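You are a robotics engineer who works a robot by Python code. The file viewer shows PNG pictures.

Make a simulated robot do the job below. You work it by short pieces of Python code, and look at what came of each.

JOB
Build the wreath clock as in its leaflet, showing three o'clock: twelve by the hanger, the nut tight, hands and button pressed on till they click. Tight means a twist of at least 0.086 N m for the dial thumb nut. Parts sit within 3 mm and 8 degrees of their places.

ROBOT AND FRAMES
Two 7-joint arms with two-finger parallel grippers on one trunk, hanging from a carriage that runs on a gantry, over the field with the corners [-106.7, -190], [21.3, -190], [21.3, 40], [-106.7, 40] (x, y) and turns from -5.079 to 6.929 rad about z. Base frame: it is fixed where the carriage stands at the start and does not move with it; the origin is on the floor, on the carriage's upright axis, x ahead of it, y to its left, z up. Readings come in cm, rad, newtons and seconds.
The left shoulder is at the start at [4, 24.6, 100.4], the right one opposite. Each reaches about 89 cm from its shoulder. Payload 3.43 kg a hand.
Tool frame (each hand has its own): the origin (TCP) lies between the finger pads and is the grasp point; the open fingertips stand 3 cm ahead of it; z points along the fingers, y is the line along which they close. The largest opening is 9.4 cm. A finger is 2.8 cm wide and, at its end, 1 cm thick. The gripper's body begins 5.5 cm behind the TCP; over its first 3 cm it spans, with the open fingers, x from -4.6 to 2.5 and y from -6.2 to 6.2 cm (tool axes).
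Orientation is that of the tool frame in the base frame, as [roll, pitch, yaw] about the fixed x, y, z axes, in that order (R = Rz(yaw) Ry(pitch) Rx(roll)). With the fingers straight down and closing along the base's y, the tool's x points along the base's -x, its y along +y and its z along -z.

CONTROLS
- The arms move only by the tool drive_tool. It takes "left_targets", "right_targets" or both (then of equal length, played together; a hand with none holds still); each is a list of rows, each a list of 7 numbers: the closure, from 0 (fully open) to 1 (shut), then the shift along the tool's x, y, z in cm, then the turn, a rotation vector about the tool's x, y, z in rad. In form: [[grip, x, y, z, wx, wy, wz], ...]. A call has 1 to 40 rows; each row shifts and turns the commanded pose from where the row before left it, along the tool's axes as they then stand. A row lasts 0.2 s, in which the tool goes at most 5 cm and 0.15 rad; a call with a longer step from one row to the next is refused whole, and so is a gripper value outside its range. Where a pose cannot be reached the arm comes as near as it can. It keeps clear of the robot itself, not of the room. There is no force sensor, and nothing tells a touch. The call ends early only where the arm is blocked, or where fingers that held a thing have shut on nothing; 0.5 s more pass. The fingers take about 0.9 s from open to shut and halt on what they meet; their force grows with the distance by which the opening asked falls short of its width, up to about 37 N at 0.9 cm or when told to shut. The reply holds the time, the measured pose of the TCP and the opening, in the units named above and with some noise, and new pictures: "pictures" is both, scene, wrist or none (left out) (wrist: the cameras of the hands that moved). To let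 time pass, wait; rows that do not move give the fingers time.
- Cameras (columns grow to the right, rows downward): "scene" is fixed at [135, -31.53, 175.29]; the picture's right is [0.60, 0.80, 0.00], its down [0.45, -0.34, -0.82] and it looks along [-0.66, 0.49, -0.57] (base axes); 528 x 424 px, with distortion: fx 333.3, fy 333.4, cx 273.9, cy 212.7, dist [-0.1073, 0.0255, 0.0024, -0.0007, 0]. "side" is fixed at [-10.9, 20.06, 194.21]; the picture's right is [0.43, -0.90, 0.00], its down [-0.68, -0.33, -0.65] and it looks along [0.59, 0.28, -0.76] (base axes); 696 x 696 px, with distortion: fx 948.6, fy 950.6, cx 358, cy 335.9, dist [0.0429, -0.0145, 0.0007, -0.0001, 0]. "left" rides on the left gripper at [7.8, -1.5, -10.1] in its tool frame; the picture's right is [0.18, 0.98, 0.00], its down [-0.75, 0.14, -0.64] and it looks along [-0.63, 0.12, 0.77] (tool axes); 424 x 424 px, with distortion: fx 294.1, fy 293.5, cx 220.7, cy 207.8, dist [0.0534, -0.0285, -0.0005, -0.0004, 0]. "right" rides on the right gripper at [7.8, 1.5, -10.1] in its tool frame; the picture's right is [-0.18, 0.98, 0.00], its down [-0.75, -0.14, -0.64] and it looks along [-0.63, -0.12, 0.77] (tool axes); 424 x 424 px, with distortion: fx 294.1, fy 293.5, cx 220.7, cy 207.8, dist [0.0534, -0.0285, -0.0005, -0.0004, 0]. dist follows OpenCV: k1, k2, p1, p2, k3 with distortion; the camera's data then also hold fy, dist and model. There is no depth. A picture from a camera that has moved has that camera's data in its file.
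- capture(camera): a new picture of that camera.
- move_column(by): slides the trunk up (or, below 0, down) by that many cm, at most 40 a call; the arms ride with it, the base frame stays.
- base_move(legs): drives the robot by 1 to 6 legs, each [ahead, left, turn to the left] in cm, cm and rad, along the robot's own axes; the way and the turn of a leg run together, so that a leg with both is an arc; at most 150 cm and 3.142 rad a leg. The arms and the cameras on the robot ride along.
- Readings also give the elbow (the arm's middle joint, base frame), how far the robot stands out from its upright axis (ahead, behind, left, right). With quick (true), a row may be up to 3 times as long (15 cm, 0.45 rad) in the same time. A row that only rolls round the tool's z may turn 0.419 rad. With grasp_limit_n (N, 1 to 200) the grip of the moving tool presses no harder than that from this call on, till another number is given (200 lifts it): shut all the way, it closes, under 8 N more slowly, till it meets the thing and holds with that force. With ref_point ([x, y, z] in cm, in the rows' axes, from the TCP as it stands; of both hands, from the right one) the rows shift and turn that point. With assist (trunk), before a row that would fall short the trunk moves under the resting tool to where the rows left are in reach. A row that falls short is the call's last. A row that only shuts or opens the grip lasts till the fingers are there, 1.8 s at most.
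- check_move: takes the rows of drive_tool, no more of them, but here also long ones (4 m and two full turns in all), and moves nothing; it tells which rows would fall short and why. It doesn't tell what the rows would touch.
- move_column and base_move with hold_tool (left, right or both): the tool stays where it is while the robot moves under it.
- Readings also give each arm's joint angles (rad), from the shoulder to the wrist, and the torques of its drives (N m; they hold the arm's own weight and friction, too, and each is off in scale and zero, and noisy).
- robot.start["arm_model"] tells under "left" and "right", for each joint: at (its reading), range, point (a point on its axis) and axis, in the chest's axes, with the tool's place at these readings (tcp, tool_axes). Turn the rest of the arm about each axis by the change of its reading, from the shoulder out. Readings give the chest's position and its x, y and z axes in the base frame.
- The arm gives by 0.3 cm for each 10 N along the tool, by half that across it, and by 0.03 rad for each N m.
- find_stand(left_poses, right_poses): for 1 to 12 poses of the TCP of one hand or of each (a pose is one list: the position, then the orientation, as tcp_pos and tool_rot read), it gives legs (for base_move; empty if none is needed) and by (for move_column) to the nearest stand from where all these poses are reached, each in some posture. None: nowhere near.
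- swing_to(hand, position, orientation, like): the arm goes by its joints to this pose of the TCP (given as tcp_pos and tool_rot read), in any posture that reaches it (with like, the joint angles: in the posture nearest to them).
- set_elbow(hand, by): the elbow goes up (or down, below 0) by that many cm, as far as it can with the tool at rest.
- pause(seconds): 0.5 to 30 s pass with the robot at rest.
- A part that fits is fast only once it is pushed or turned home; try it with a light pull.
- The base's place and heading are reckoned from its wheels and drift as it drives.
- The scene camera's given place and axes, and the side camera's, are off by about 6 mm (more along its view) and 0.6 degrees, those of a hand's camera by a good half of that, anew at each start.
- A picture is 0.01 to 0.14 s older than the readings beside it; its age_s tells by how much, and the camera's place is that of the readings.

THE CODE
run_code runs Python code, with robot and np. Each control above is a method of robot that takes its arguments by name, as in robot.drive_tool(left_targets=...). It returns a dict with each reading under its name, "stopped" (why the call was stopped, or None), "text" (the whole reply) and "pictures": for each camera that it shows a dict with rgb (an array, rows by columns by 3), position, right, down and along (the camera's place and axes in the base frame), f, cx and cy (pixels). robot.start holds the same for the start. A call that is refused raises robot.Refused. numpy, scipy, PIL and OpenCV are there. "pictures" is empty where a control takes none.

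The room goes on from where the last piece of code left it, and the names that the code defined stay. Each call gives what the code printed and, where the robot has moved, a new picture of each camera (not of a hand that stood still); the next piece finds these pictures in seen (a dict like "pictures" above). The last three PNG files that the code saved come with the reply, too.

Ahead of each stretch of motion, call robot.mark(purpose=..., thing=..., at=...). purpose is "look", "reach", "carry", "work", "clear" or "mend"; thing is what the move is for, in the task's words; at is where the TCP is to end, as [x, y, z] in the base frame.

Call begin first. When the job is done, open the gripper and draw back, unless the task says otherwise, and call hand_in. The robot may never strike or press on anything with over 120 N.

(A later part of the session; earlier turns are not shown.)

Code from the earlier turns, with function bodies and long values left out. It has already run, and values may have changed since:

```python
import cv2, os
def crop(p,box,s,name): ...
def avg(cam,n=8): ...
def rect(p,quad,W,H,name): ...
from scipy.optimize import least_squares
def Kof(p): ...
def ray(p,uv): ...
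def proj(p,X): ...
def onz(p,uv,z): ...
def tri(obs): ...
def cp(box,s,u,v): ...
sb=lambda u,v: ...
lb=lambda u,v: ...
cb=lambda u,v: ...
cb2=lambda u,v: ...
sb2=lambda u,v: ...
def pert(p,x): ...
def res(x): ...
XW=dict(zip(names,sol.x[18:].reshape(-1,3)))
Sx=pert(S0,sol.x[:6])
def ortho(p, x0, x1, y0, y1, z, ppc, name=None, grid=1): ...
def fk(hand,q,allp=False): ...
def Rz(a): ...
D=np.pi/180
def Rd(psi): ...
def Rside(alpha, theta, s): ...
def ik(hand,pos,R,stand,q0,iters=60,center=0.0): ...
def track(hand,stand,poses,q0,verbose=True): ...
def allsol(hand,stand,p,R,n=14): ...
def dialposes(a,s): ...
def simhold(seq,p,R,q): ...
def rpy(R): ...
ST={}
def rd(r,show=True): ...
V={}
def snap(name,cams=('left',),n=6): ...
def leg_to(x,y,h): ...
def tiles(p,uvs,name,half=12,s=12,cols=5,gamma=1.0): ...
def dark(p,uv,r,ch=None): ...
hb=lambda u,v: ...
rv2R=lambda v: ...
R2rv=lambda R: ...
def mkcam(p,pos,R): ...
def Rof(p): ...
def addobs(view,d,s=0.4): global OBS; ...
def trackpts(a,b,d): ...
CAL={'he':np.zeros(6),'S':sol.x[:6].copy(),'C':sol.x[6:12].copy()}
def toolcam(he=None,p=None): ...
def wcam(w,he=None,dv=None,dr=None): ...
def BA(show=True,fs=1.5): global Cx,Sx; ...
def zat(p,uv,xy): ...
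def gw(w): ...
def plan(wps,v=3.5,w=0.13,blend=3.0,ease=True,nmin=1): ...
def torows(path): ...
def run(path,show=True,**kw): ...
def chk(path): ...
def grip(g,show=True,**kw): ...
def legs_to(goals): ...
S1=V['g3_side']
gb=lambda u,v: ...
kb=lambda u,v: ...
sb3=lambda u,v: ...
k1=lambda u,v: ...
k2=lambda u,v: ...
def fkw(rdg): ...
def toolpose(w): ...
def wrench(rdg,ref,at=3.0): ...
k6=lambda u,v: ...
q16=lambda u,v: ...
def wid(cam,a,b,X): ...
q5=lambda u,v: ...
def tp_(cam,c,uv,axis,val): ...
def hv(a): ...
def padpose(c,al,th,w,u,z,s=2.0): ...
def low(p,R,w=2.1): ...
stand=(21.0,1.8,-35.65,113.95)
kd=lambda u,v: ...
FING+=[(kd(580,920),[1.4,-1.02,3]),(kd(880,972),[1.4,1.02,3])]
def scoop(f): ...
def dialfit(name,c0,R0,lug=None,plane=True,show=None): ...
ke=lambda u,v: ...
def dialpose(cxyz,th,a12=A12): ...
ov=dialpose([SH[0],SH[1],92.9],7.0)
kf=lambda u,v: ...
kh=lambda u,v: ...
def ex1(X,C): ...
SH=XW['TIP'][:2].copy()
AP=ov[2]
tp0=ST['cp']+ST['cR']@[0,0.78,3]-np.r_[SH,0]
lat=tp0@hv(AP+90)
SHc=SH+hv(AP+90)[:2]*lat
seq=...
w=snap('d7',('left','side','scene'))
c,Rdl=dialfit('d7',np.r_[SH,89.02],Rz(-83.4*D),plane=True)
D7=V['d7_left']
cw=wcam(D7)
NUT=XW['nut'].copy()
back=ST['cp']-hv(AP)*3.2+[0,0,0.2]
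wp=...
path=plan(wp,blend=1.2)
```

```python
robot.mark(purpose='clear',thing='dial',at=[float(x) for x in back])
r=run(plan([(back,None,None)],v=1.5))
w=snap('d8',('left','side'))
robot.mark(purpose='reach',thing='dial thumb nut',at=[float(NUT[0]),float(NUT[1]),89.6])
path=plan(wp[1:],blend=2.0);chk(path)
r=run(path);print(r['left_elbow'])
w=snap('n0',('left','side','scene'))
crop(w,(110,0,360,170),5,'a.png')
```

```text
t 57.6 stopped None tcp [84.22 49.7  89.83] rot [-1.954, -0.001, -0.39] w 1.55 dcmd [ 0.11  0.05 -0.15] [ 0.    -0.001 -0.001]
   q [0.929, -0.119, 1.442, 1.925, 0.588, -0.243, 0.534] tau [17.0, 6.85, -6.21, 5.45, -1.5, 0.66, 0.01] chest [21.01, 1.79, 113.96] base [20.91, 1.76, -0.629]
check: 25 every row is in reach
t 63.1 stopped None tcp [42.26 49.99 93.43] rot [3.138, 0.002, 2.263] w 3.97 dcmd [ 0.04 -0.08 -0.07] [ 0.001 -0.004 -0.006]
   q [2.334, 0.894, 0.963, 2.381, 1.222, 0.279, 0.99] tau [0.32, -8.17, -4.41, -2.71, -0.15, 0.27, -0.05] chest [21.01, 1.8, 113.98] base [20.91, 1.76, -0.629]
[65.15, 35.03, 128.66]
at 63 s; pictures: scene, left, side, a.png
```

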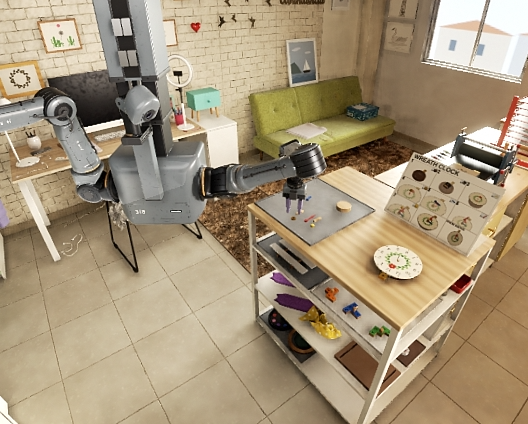

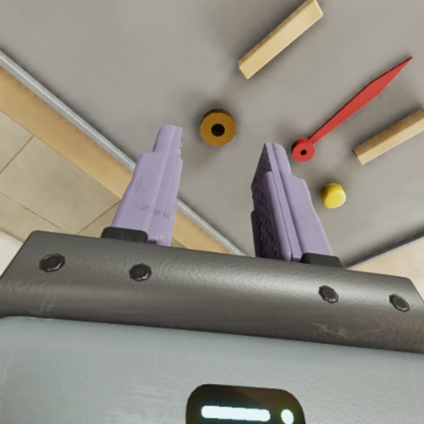

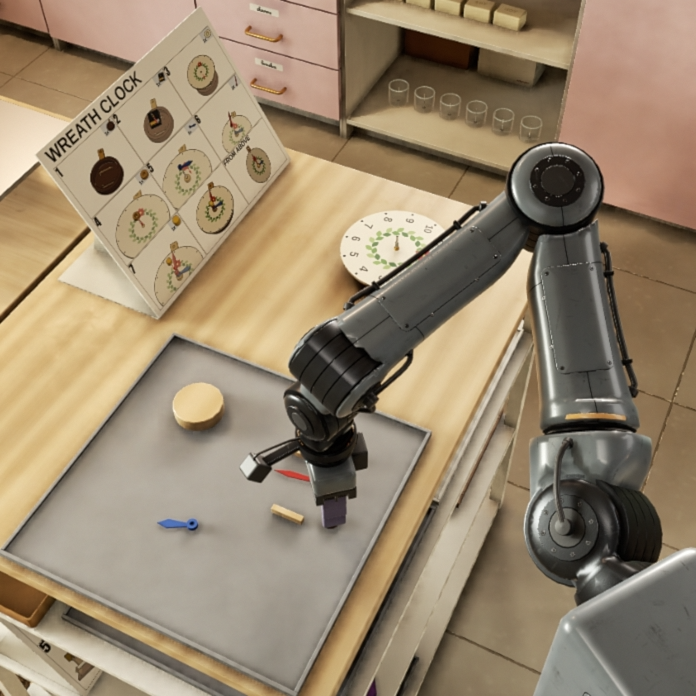

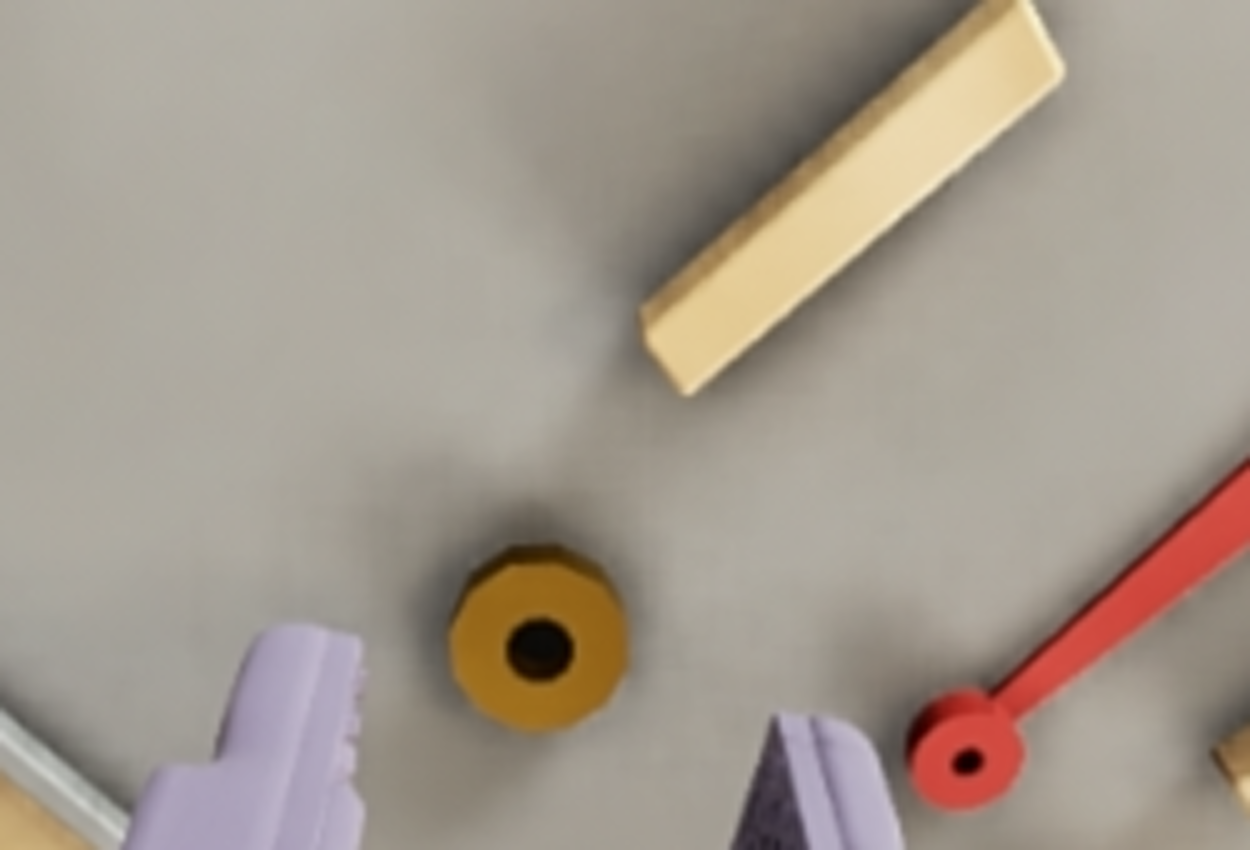

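```python
N0=V['n0_left'];kn=lambda u,v:cp((110,0),5,u,v)
addobs('n0_left',{'nut':dark(N0,kn(540,650),10),'red':dark(N0,kn(968,761),5),'redtip':(412.5,56.3)})
FING+=[(kn(363,637),[1.4,-1.99,3]),(kn(775,712),[1.4,1.99,3])]
BA(['TIP','nut','red','blue','btn','redtip','bluetip','y1'])
cw=CAL['cams']['n0_left'];NUT=XW['nut'].copy()
ortho(cw,NUT[0]-1.6,NUT[0]+1.6,NUT[1]-1.6,NUT[1]+1.6,NUT[2],300,'a.png',0)
crop(N0,(280,125,360,220),12,'b.png')
t=onz(cw,kn(541,563),NUT[2]);print('nut h',NUT[2]-zat(cw,kn(541,544),t),np.linalg.norm(t-NUT))
t=onz(cw,kn(643,338),87.5);print('stick',t,zat(cw,kn(640,308),t))
def radial(cam,c,rs,angs,z):
    P_=np.array([[c[0]+r*np.cos(a),c[1]+r*np.sin(a),z] for a in angs for r in rs]);uv=proj(cam,P_).astype(np.float32).reshape(len(angs),len(rs),2)
    return cv2.remap(cam['f32'],uv[...,0],uv[...,1],cv2.INTER_CUBIC)
rs=np.linspace(0.85,1.3,91);angs=np.arange(-140,40,2)*D
I=radial(cw,NUT,rs,angs,NUT[2])[...,2];f=(I-I[:,:8].mean(1,keepdims=True))/(I[:,-8:].mean(1,keepdims=True)-I[:,:8].mean(1,keepdims=True));re=rs[-1]-f.mean(1)*(rs[-1]-rs[0])
A=np.c_[np.ones_like(angs),np.cos(angs),np.sin(angs),np.cos(12*angs),np.sin(12*angs)];k=np.linalg.lstsq(A,re,rcond=None)[0];print(k,'vertex at',np.arctan2(k[4],k[3])/12/D)
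```

```text
cost 89.4 n 311 he [ 0.063  0.065 -0.244] [-0.003 -0.006 -0.005] sd [0.03  0.033 0.044 0.001 0.001 0.002]
S [-0.685 -0.471  0.292  0.002  0.002  0.003] C [-0.713  0.583 -0.663 -0.001 -0.005 -0.01 ] drift [ 0.079 -0.016  0.001  0.094 -0.033  0.001]
fing [ 1.1  0.2  1.   1.1 -2.  -0.9 -2.5  0.1  0.9  0.  -1.1 -0.1  1.1  0.4 -1.5 -0.4]
   c0_left [ 0.029 -0.023  0.013 -0.    -0.     0.   ]
   c1_left [-0.02  -0.014 -0.029  0.     0.     0.   ]
   c2_left [ 0.028 -0.031 -0.014 -0.    -0.    -0.   ]
   c5_left [-0.077  0.032 -0.001  0.    -0.     0.   ]
   c6_left [-0.002  0.049  0.025  0.     0.    -0.   ]
   d0_left [-0.005 -0.011 -0.008  0.     0.001  0.   ]
   d1_left [ 0.008  0.001  0.007 -0.    -0.    -0.001]
   d3_left [ 0.017 -0.015 -0.008 -0.     0.    -0.   ]
   g0_left [ 0.009  0.016 -0.028 -0.     0.     0.   ]
   g2_left [-0.039 -0.021 -0.003 -0.     0.     0.   ]
   g3_left [-0.003  0.007  0.     0.     0.     0.   ]
   h0_left [ 0.    -0.01   0.012  0.    -0.    -0.   ]
   h1_left [-0.013 -0.007  0.017  0.     0.    -0.   ]
   h3_left [ 0.027  0.004  0.    -0.    -0.001 -0.   ]
   n0_left [ 0.007  0.011  0.013  0.    -0.     0.   ]
   s_left [ 0.013  0.018  0.003  0.    -0.     0.001]
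TIP [89.233 62.133 91.816] [0.03 0.05 0.06]
blue [34.016 65.691 87.159] [0.05 0.07 0.11]
bluetip [32.335 69.873 86.822] [0.19 0.33 0.59]
btn [51.484 53.151 87.535] [0.23 0.12 0.37]
nut [42.207 50.058 87.196] [0.04 0.04 0.06]
red [46.862 53.284 87.212] [0.05 0.03 0.06]
redtip [45.836 60.409 86.625] [0.18 0.09 0.26]
y1 [30.193 56.321 88.114] [0.05 0.05 0.08]
nut h 0.5534386528408248 1.0707008596035064
stick [40.157 53.16  87.5  ] 86.41603469995854
[ 1.07   0.001 -0.005 -0.004  0.006] vertex at 10.110401548594313
at 63 s; pictures: a.png, b.png
```

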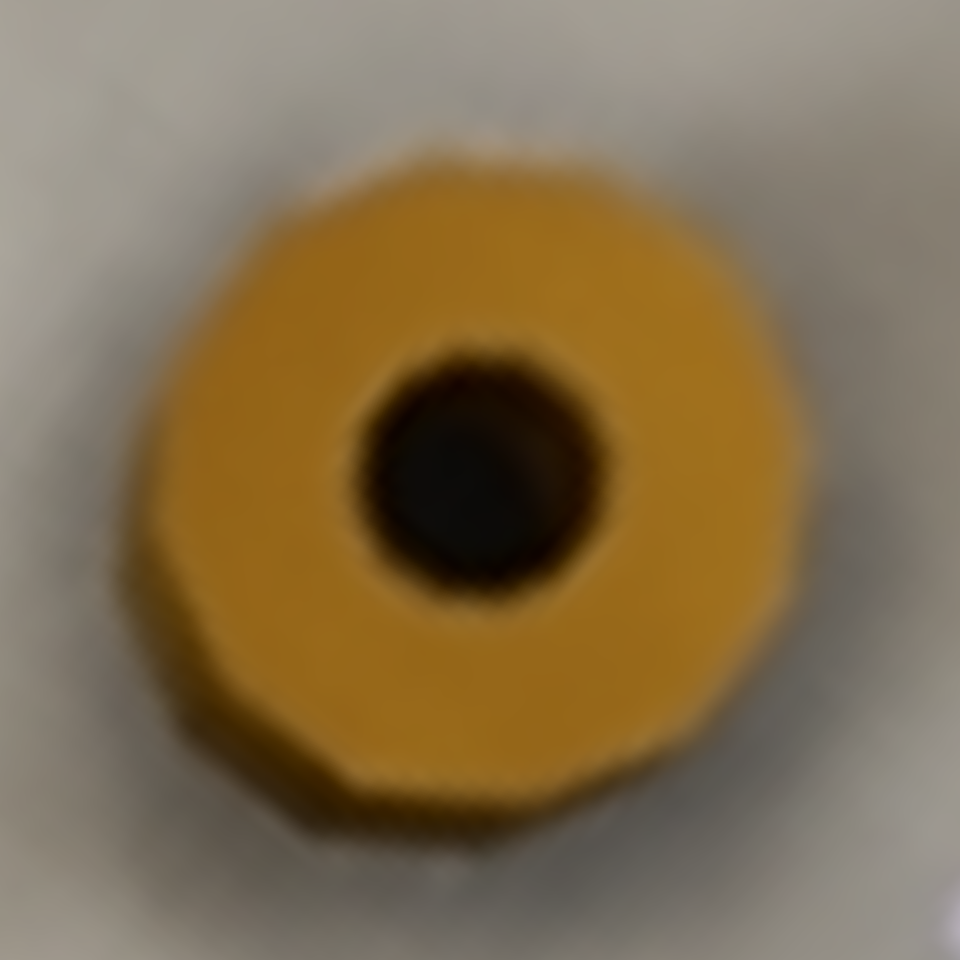

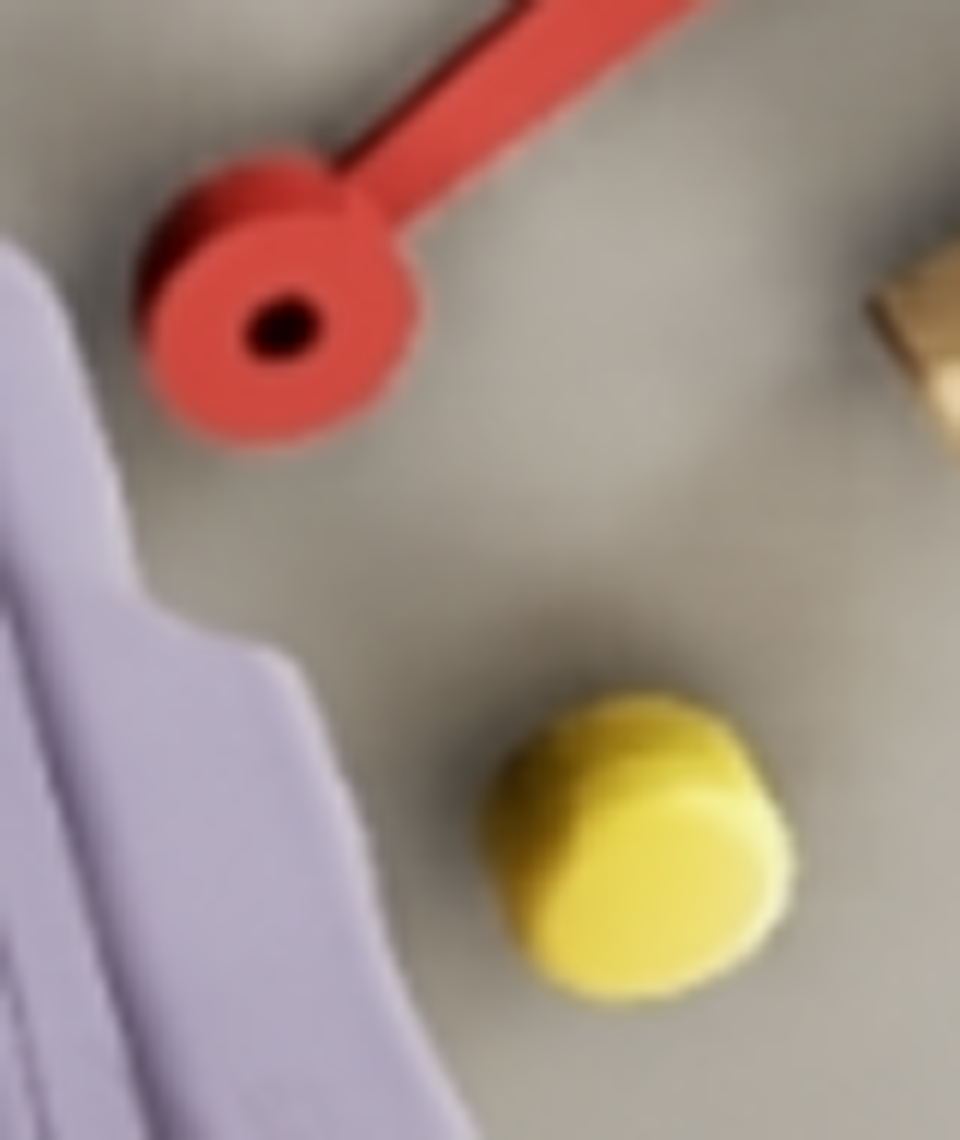

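```python
tg=[float(NUT[0]),float(NUT[1])+0.02,89.72]
robot.mark(purpose='reach',thing='dial thumb nut',at=tg)
r=run(plan([([tg[0],tg[1],91.0],Rd(-36.5),gw(3.3)),(tg,None,None)],v=1.1,w=0.12,blend=0.3))
w=snap('n1',('left',));p,R=toolpose(w);print(p,wrench(w['rd'],N0['rd']))
tc=toolcam();u=dark(w,proj(tc,R.T@(NUT-p))[0],12);print(u,onz(tc,u,p[2]-NUT[2]),R.T@(NUT-p))
crop(w,(150,100,300,210),8,'a.png')
```

```text
t 64.6 stopped None tcp [42.27 50.1  89.59] rot [3.14, 0.0, 2.503] w 3.27 dcmd [ 0.06  0.02 -0.13] [ 0.001 -0.001 -0.002]
   q [2.356, 0.941, 1.075, 2.37, 1.134, 0.171, 1.232] tau [0.1, -8.3, -4.45, -1.36, -0.15, 0.14, -0.03] chest [21.01, 1.79, 113.98] base [20.91, 1.76, -0.629]
[42.239 50.106 89.646] [ 0.031 -0.062  1.172]
(217.26658916848612, 163.40408551352792) [ 0.069 -0.083  2.45 ] [-0.005 -0.06   2.45 ]
at 65 s; pictures: scene, left, side, a.png
```

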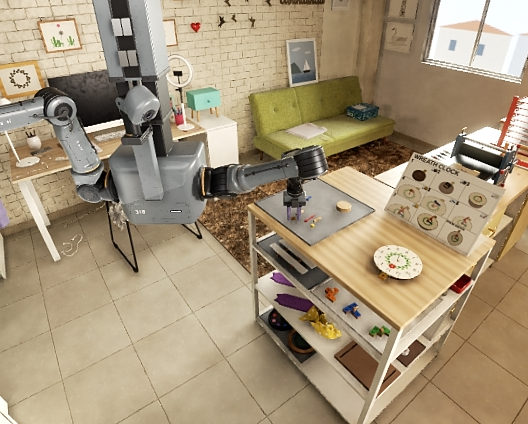

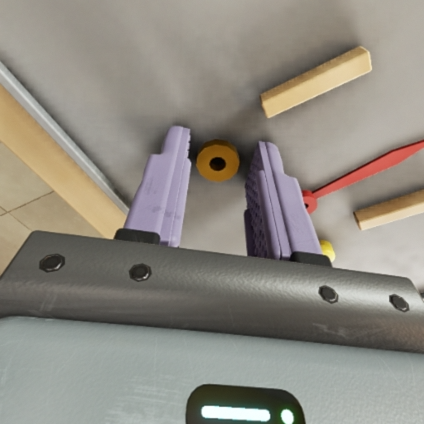

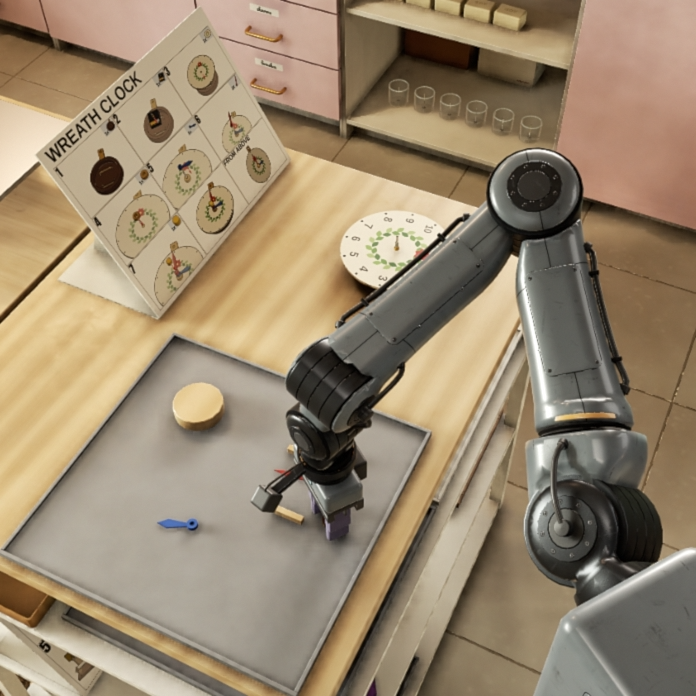

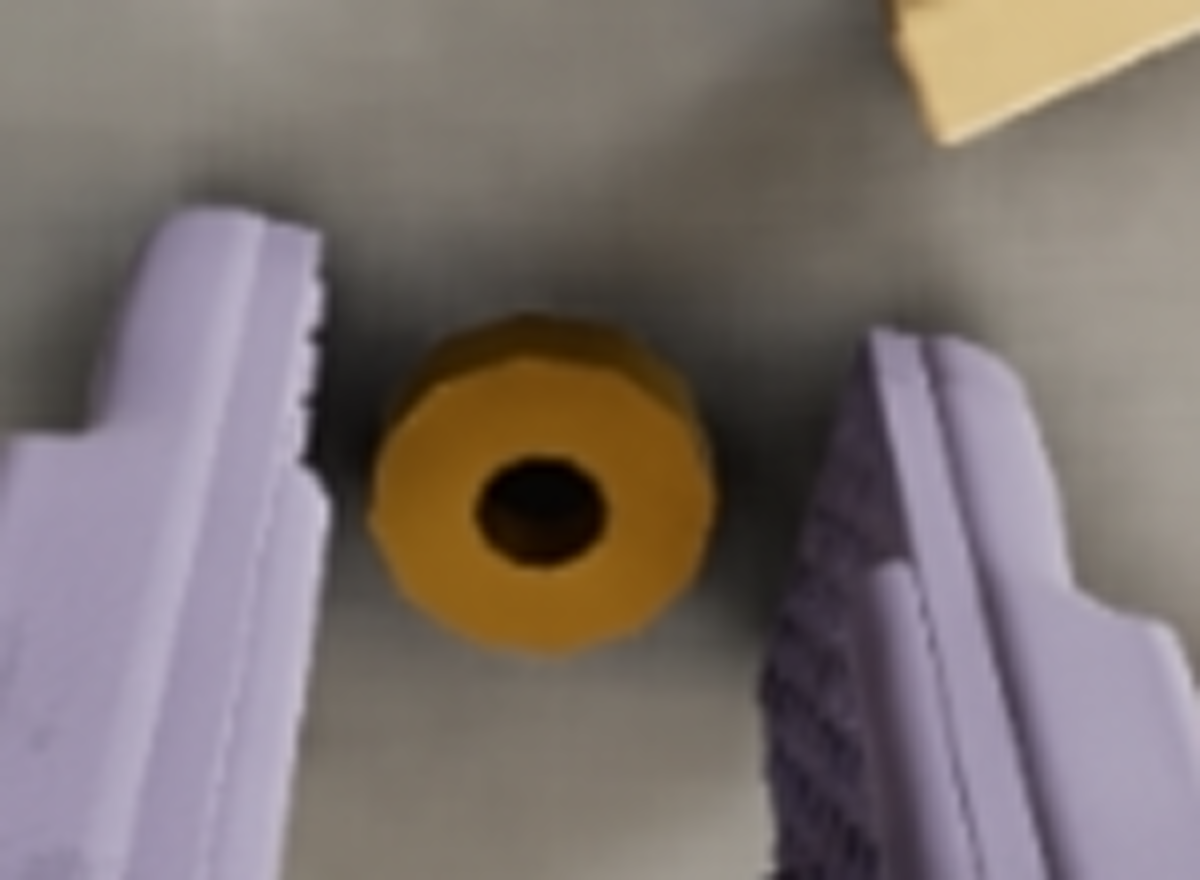

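```python
addobs('n1_left',{'nut':u})
r=grip(1.0,grasp_limit_n=20);w=snap('n2',('left',))
u=dark(w,u,12);print(u,onz(tc,u,2.48))
PS=-22
path=plan([([NUT[0]+0.5,NUT[1],94.0],None,None),([SH[0]-6,SH[1]-1.5,97.6],Rd(PS),None),([SH[0],SH[1],97.4],None,None)],blend=2.0);t=chk(path)
if 1.8<r['left_width']<2.3 and 'every' in t:
    robot.mark(purpose='carry',thing='dial thumb nut',at=[float(SH[0]),float(SH[1]),92.6])
    r=run(path);print(r['left_elbow'])
    w=snap('n3',('left','side','scene'));crop(w,(130,60,310,210),7,'a.png')
```

```text
t 65.8 stopped None tcp [42.27 50.1  89.59] rot [3.14, -0.002, 2.503] w 2.04 dcmd [ 0.06  0.02 -0.13] [ 0.002  0.001 -0.002]
   q [2.356, 0.941, 1.075, 2.37, 1.134, 0.171, 1.232] tau [0.15, -8.11, -4.81, -1.67, -0.07, 0.15, 0.0] chest [21.01, 1.8, 113.98] base [20.91, 1.76, -0.629]
(218.6655879698714, 163.89685758132947) [ 0.035 -0.005  2.48 ]
check: 18 every row is in reach
t 69.8 stopped None tcp [89.35 62.08 97.39] rot [3.139, 0.001, 2.751] w 2.03 dcmd [ 0.12 -0.05 -0.01] [ 0.002 -0.002 -0.007]
   q [2.578, 1.1, 1.915, 0.696, 0.733, 1.187, 2.658] tau [7.06, -18.53, 0.61, -7.83, 0.03, 0.12, -0.01] chest [20.97, 1.75, 114.03] base [20.91, 1.76, -0.629]
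[63.1, 40.43, 124.25]
at 70 s; pictures: scene, left, side, a.png
```

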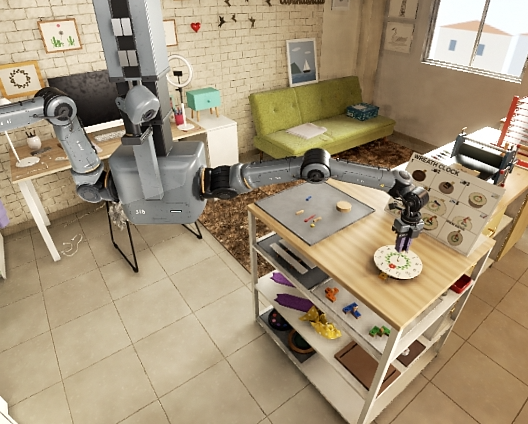

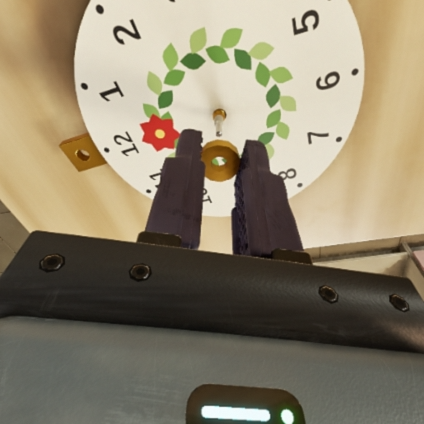

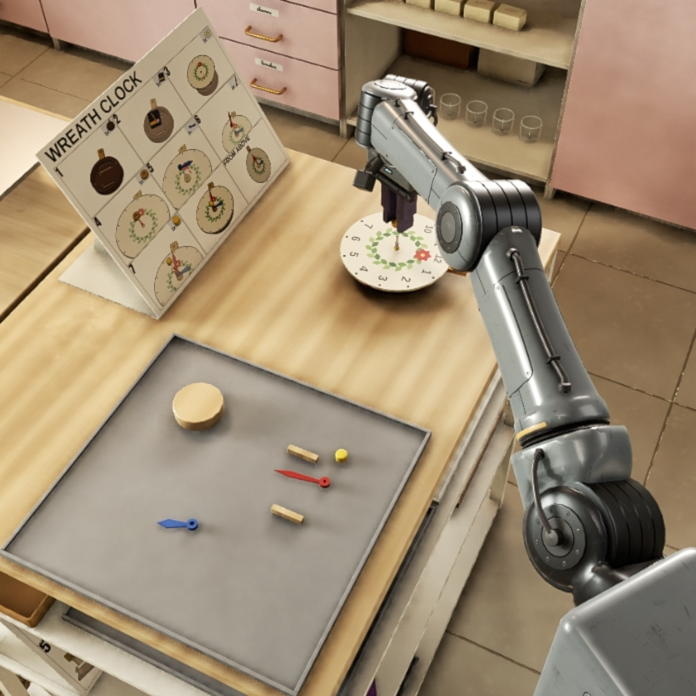

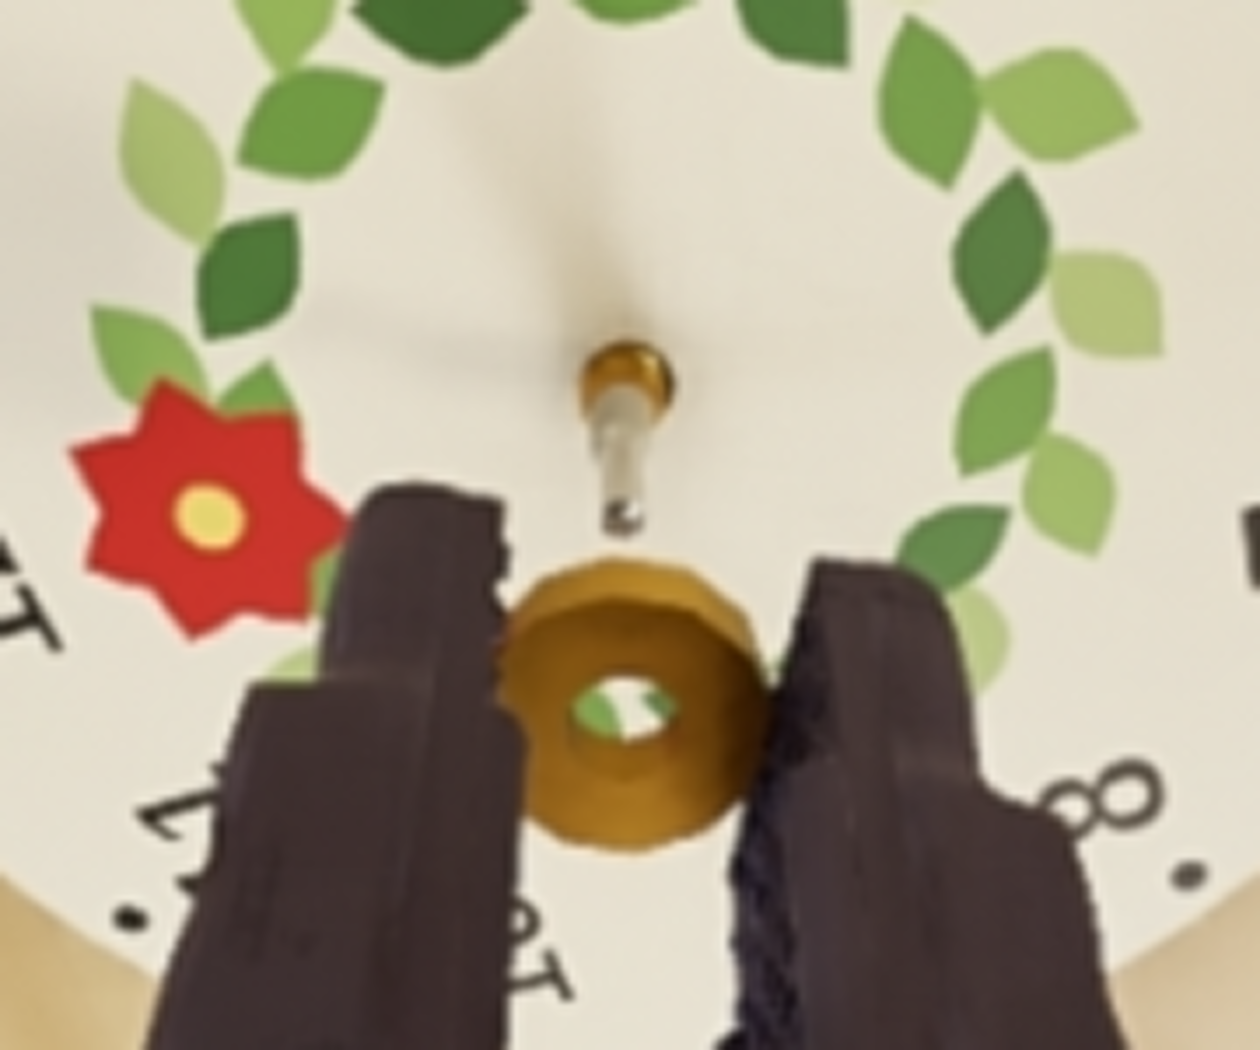

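```python
DC3=np.mean([XW['d%d'%i] for i in range(1,13)],0)
a12=np.angle(np.mean([complex(*(XW['d%d'%i]-DC3)[:2])*np.exp(1j*i*30*D) for i in range(1,13)]));RDOT=np.mean([np.linalg.norm(XW['d%d'%i]-DC3) for i in range(1,13)]);print(RDOT)
PPC=20;NT=401;gx=(np.arange(NT)-200)/PPC;GX,GY=np.meshgrid(gx,gx);GP=np.stack([GX.ravel(),GY.ravel(),0*GX.ravel()],1)
def dortho(cam,c,R,img=None):
    uv=proj(cam,c+GP@R.T).astype(np.float32).reshape(NT,NT,2)
    return cv2.remap(cam['f32'] if img is None else img,uv[...,0],uv[...,1],cv2.INTER_CUBIC)
TPL=dortho(mkcam(S1,Sx['position'],Rof(Sx)),DC3,Rz(a12))
PATCH=[(RDOT*hv(30*i),7) for i in range(12)]+[(7.0*hv(30*i),16) for i in range(12)]+[(r_*hv(15*i),13) for i in range(24) for r_ in (3.5,4.6)]
def handmask(w):
    m=np.ones((424,424),np.float32);tc=toolcam();h=w['rd']['left_width']/2
    for s in (-1,1):
        for zs,t in (((0,3.1),1.05),((-5.4,0.5),1.6)):
            q=proj(tc,[[x,s*y,z] for x in(-1.5,1.5) for y in(h-0.25,h+t) for z in zs]);cv2.fillConvexPoly(m,cv2.convexHull(q.astype(np.int32)),0)
    cv2.fillConvexPoly(m,np.array([[0,222],[424,266],[424,424],[0,424]]),0);m[:2]=0;m[:,:2]=0;m[:,-2:]=0
    return m
DW={'c':np.array([89.22,62.15,89.0]),'a':-83.5}
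def see(w,show=True):
    """dial pose in the tool frame from the hand picture"""
    p,R=toolpose(w);c0=R.T@(DW['c']-p);R0=R.T@Rz(DW['a']*D);tc=toolcam(p=w);m=handmask(w);c,Rr=c0,R0
    T=TPL[...,2]+0.3*TPL[...,0]
    for it,sr in enumerate((12,3,2)):
        O_=dortho(tc,c,Rr);O_=cv2.GaussianBlur(O_[...,2]+0.3*O_[...,0],(0,0),1.3);M=dortho(tc,c,Rr,m);X=[];U=[]
        for q,h in PATCH:
            i,j=int(round(q[0]*PPC))+200,int(round(q[1]*PPC))+200
            if M[j-h:j+h+1,i-h:i+h+1].min()<0.9: continue
            cc=cv2.matchTemplate(O_[j-h-sr:j+h+sr+1,i-h-sr:i+h+sr+1],T[j-h:j+h+1,i-h:i+h+1],cv2.TM_CCOEFF_NORMED);b,a=np.unravel_index(cc.argmax(),cc.shape)
            if cc.max()<0.88 or min(a,b)==0 or max(a,b)==2*sr: continue
            da=0.5*(cc[b,a-1]-cc[b,a+1])/(cc[b,a-1]-2*cc[b,a]+cc[b,a+1]);db=0.5*(cc[b-1,a]-cc[b+1,a])/(cc[b-1,a]-2*cc[b,a]+cc[b+1,a])
            x=np.array([gx[i],gx[j],0]);X.append(x);U.append(proj(tc,c+Rr@(x+np.array([a+da-sr,b+db-sr,0])/PPC))[0])
        X=np.array(X);U=np.array(U)
        s=least_squares(lambda x:np.r_[(proj(tc,c0+x[:3]+X@(rv2R(x[3:])@R0).T)-U).ravel()/0.4,x[:3]/[0.5,0.5,0.1],x[3:]/[0.002,0.002,0.1]],np.zeros(6),loss='soft_l1')
        c=c0+s.x[:3];Rr=rv2R(s.x[3:])@R0
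    Rw=R@Rr;o=dict(c=c,R=Rr,h=float(-c@Rr[:,2]),cw=p+R@c,a=np.arctan2(Rw[1,0],Rw[0,0])/D,p=p,TR=R,X=X,U=U)
    o['ax3']=c+Rr[:,2]*(3-c[2])/Rr[2,2]
    if show: print('see: n',len(X),'rms %.2f'%(0.4*s.fun[:-6].std()),'axis at fingertips',o['ax3'][:2],'h %.3f'%o['h'],'dial world',o['cw'],'12 at %.2f'%o['a'],'tilt',s.x[3:5].round(4))
    w['see']=o;return o
N3=V['n3_left'];o=see(N3)
tc=toolcam();k7=lambda u,v:cp((130,60),7,u,v)
print('tip',onz(tc,k7(623,515),o['h']-2.8),'nut',onz(tc,k7(626,729),2.48))
```

```text
8.464234172473894
see: n 40 rms 0.15 axis at fingertips [0.077 0.022] h 8.449 dial world [89.27  62.139 88.973] 12 at -83.63 tilt [-0.     0.001]
tip [ 0.155 -0.042  5.649] nut [0.049 0.01  2.48 ]
at 70 s; pictures: none, as the robot has not moved
```

```python
d=ST['cR']@[0.05,-0.03,0];PS=-12
r=run(plan([(np.r_[(ST['cp']+d)[:2],95.4],Rd(PS),None),(np.r_[(ST['cp']+d)[:2],93.9],None,None)],v=0.8,blend=0.1))
w=snap('n4',('left',));o=see(w);print(wrench(w['rd'],N3['rd']));crop(w,(130,60,310,210),7,'a.png')
```

```text
t 71.6 stopped None tcp [89.23 62.06 93.99] rot [3.141, 0.001, 2.928] w 2.03 dcmd [ 0.06 -0.06  0.09] [ 0.    -0.001 -0.004]
   q [2.541, 1.098, 1.983, 0.78, 0.546, 1.129, 2.67] tau [7.72, -17.85, 0.41, -7.85, 0.0, 0.17, 0.0] chest [21.06, 1.72, 113.76] base [20.91, 1.76, -0.629]
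see: n 37 rms 0.20 axis at fingertips [0.004 0.03 ] h 5.024 dial world [89.24  62.137 88.907] 12 at -83.60 tilt [0. 0.]
[ 0.253 -0.133  0.032]
at 72 s; pictures: scene, left, side, a.png
```

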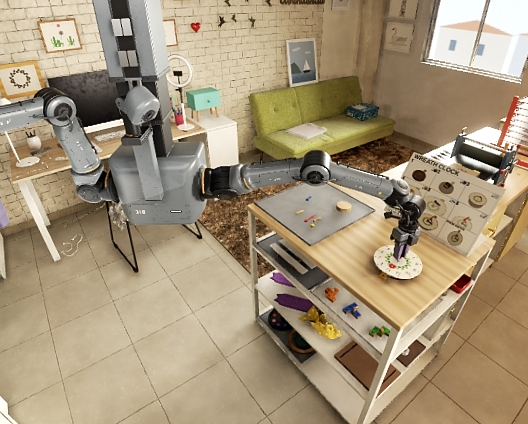

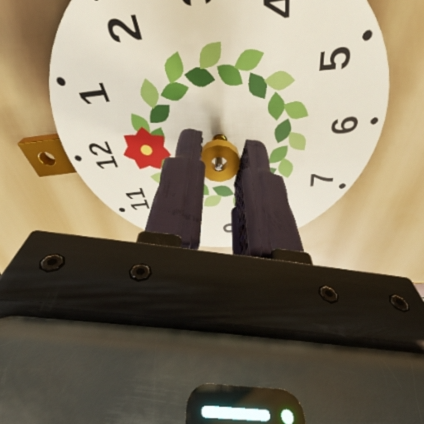

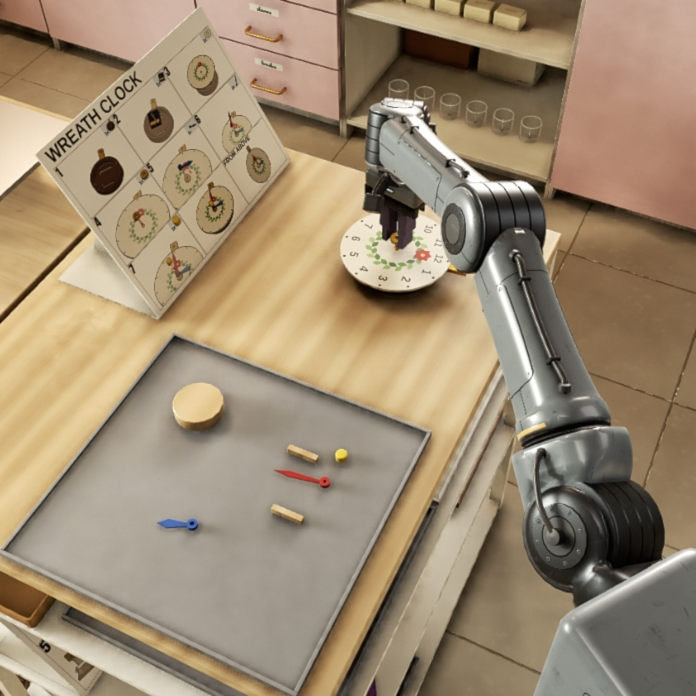

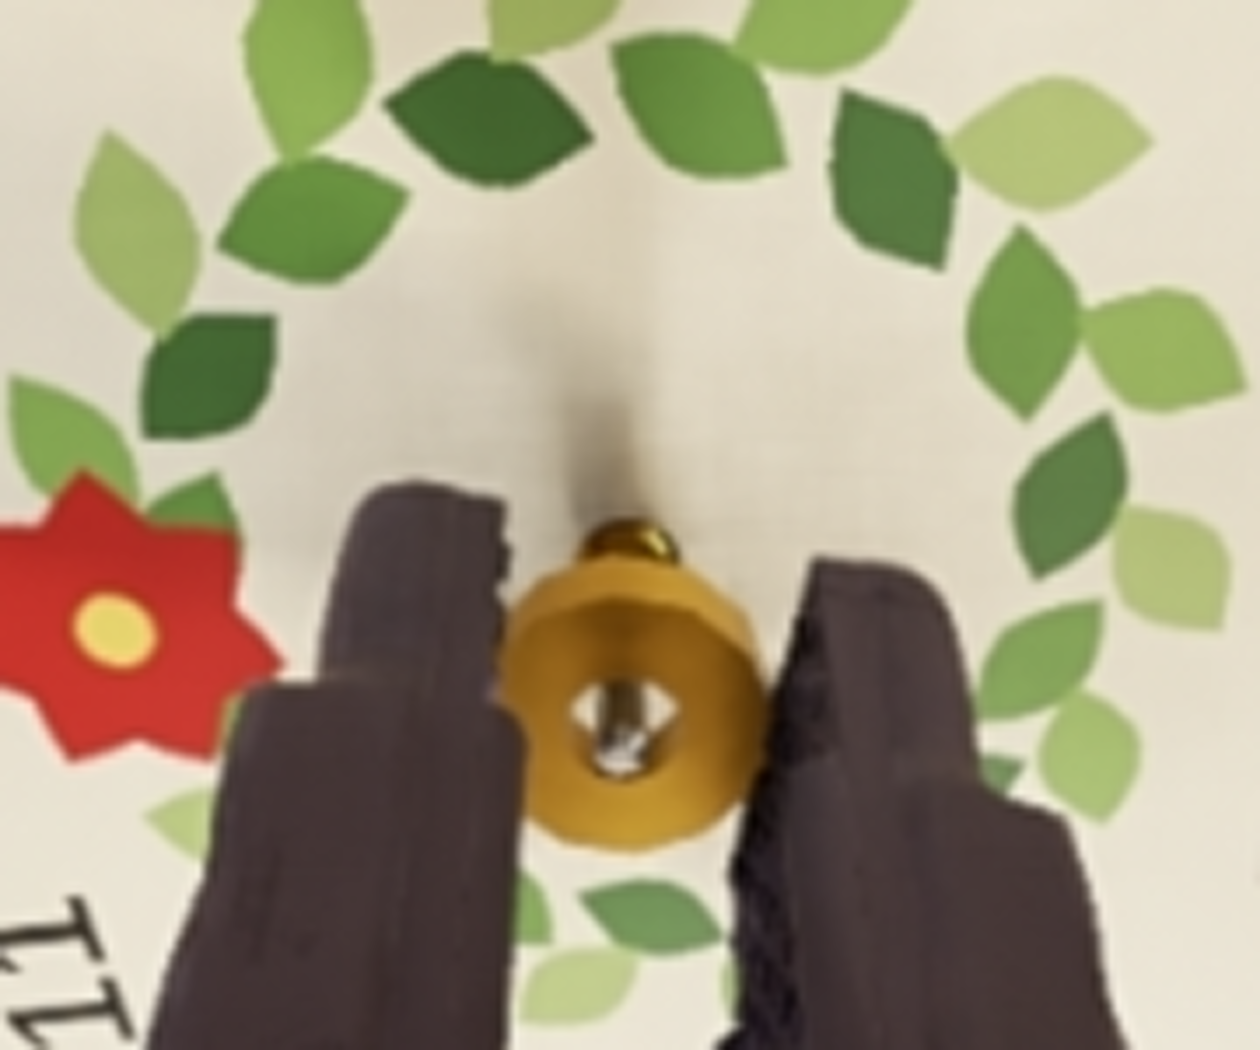

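```python
N4=V['n4_left']
d=ST['cR']@[-0.02,-0.02,0]
r=run(plan([(ST['cp']+d+[0,0,-1.55],None,None)],v=0.5))
w=snap('n5',('left',));w['contact']=1;o=see(w);print(wrench(w['rd'],N4['rd']));crop(w,(130,60,310,210),7,'a.png')
```

```text
t 72.8 stopped None tcp [89.33 62.13 92.54] rot [3.141, -0.001, 2.928] w 2.0 dcmd [0.15 0.03 0.19] [ 0.001  0.001 -0.004]
   q [2.503, 1.112, 2.012, 0.782, 0.536, 1.107, 2.662] tau [7.85, -15.78, 0.76, -7.46, -0.1, -0.14, -0.07] chest [21.05, 1.73, 113.76] base [20.91, 1.76, -0.629]
see: n 37 rms 0.26 axis at fingertips [-0.026  0.057] h 3.511 dial world [89.267 62.164 88.935] 12 at -83.68 tilt [-0.     0.001]
[-1.292 -0.862  3.352]
at 73 s; pictures: scene, left, side, a.png
```

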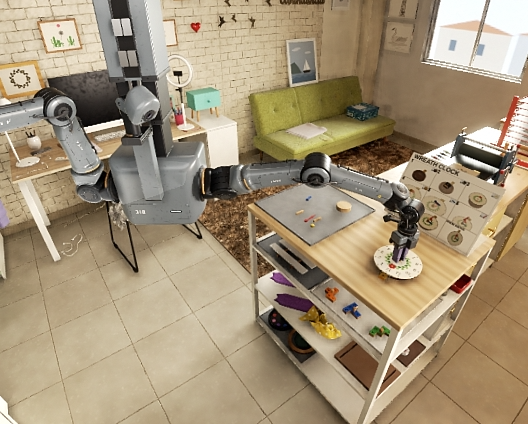

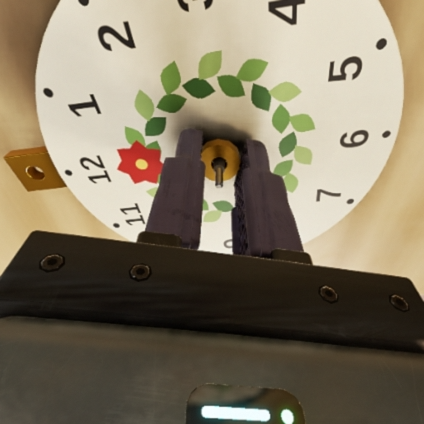

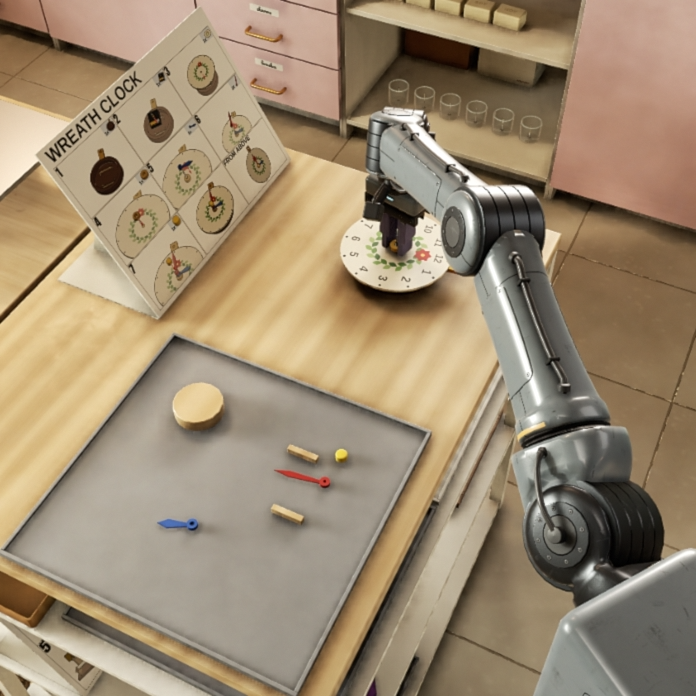

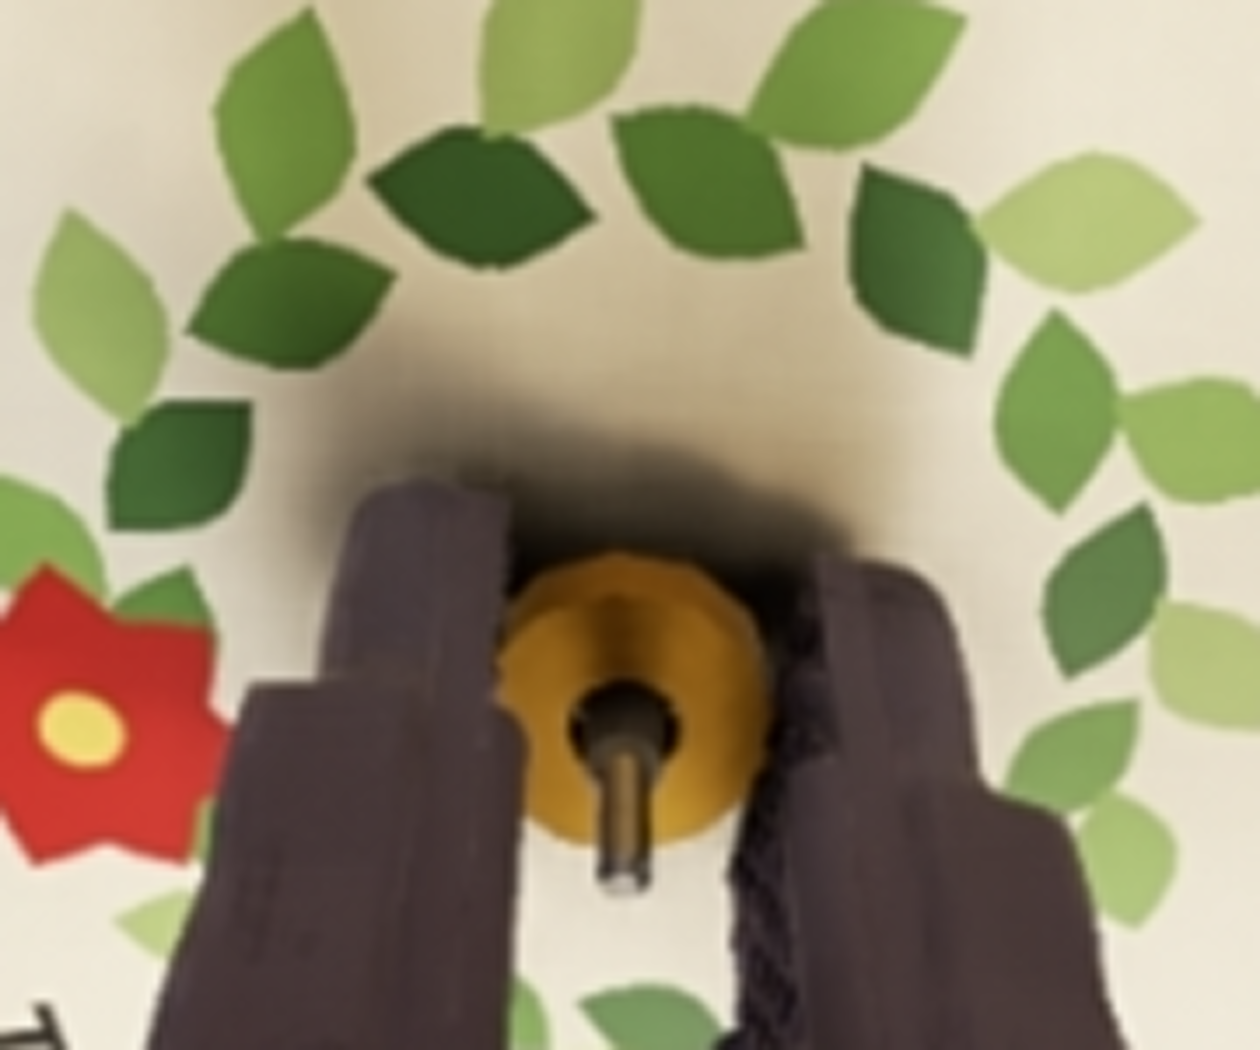

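```python
def roll(deg,dz=0.0,step=0.3,dxy=(0,0),**kw):
    a=deg*D;n=int(np.ceil(abs(a)/step))+1;sp=np.ones(n);sp[0]=sp[-1]=0.5;f=np.cumsum(sp)/sp.sum();p=ST['cp']+[dxy[0],dxy[1],dz];R0=ST['cR'];path=[]
    a0=0
    if dz or any(dxy): a0=np.sign(a)*min(0.1,abs(a)*f[0]);path.append((p,R0@Rz(a0),ST['g']));f=f[1:];f=(f-0.5/sp.sum())/(1-0.5/sp.sum())
    path+=[(p,R0@Rz(a0+(a-a0)*x),ST['g']) for x in f]
    return path
def torows(path):
    p0,R0=ST['cp'],ST['cR'];rows=[]
    for p,R,g in path:
        v=np.r_[R0.T@(p-p0),R2rv(R0.T@R)];v[np.abs(v)<1e-7]=0
        rows.append([float(np.clip(g,0,1))]+[float(x) for x in v]);p0,R0=p,R
    return rows
def psi(R): return np.arctan2(-R[1,0],-R[0,0])/D
robot.mark(purpose='work',thing='dial thumb nut',at=[float(SH[0]),float(SH[1]),92.1])
path=roll(110,dz=-0.15,step=0.25);chk(path)
r=run(path,grasp_limit_n=10)
w=snap('n6',('left',));w['contact']=1;o=see(w);print(wrench(w['rd'],N4['rd']),psi(ST['R']));crop(w,(130,60,310,210),7,'a.png')
```

```text
check: 9 every row is in reach
t 75.0 stopped None tcp [89.21 62.12 92.43] rot [-3.142, 0.002, 1.013] w 2.0 dcmd [0.03 0.02 0.23] [-0.002  0.001  0.001]
   q [2.238, 1.304, 2.14, 0.37, 1.084, 1.175, 1.265] tau [6.23, -12.82, 1.98, -7.33, -0.45, -0.66, -0.01] chest [20.97, 1.77, 114.03] base [20.91, 1.76, -0.629]
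see: n 37 rms 0.22 axis at fingertips [0.087 0.008] h 3.457 dial world [89.198 62.122 88.919] 12 at -83.71 tilt [-0.001 -0.001]
[-4.477 -1.917  9.206] -121.95937535324761
at 75 s; pictures: scene, left, side, a.png
```

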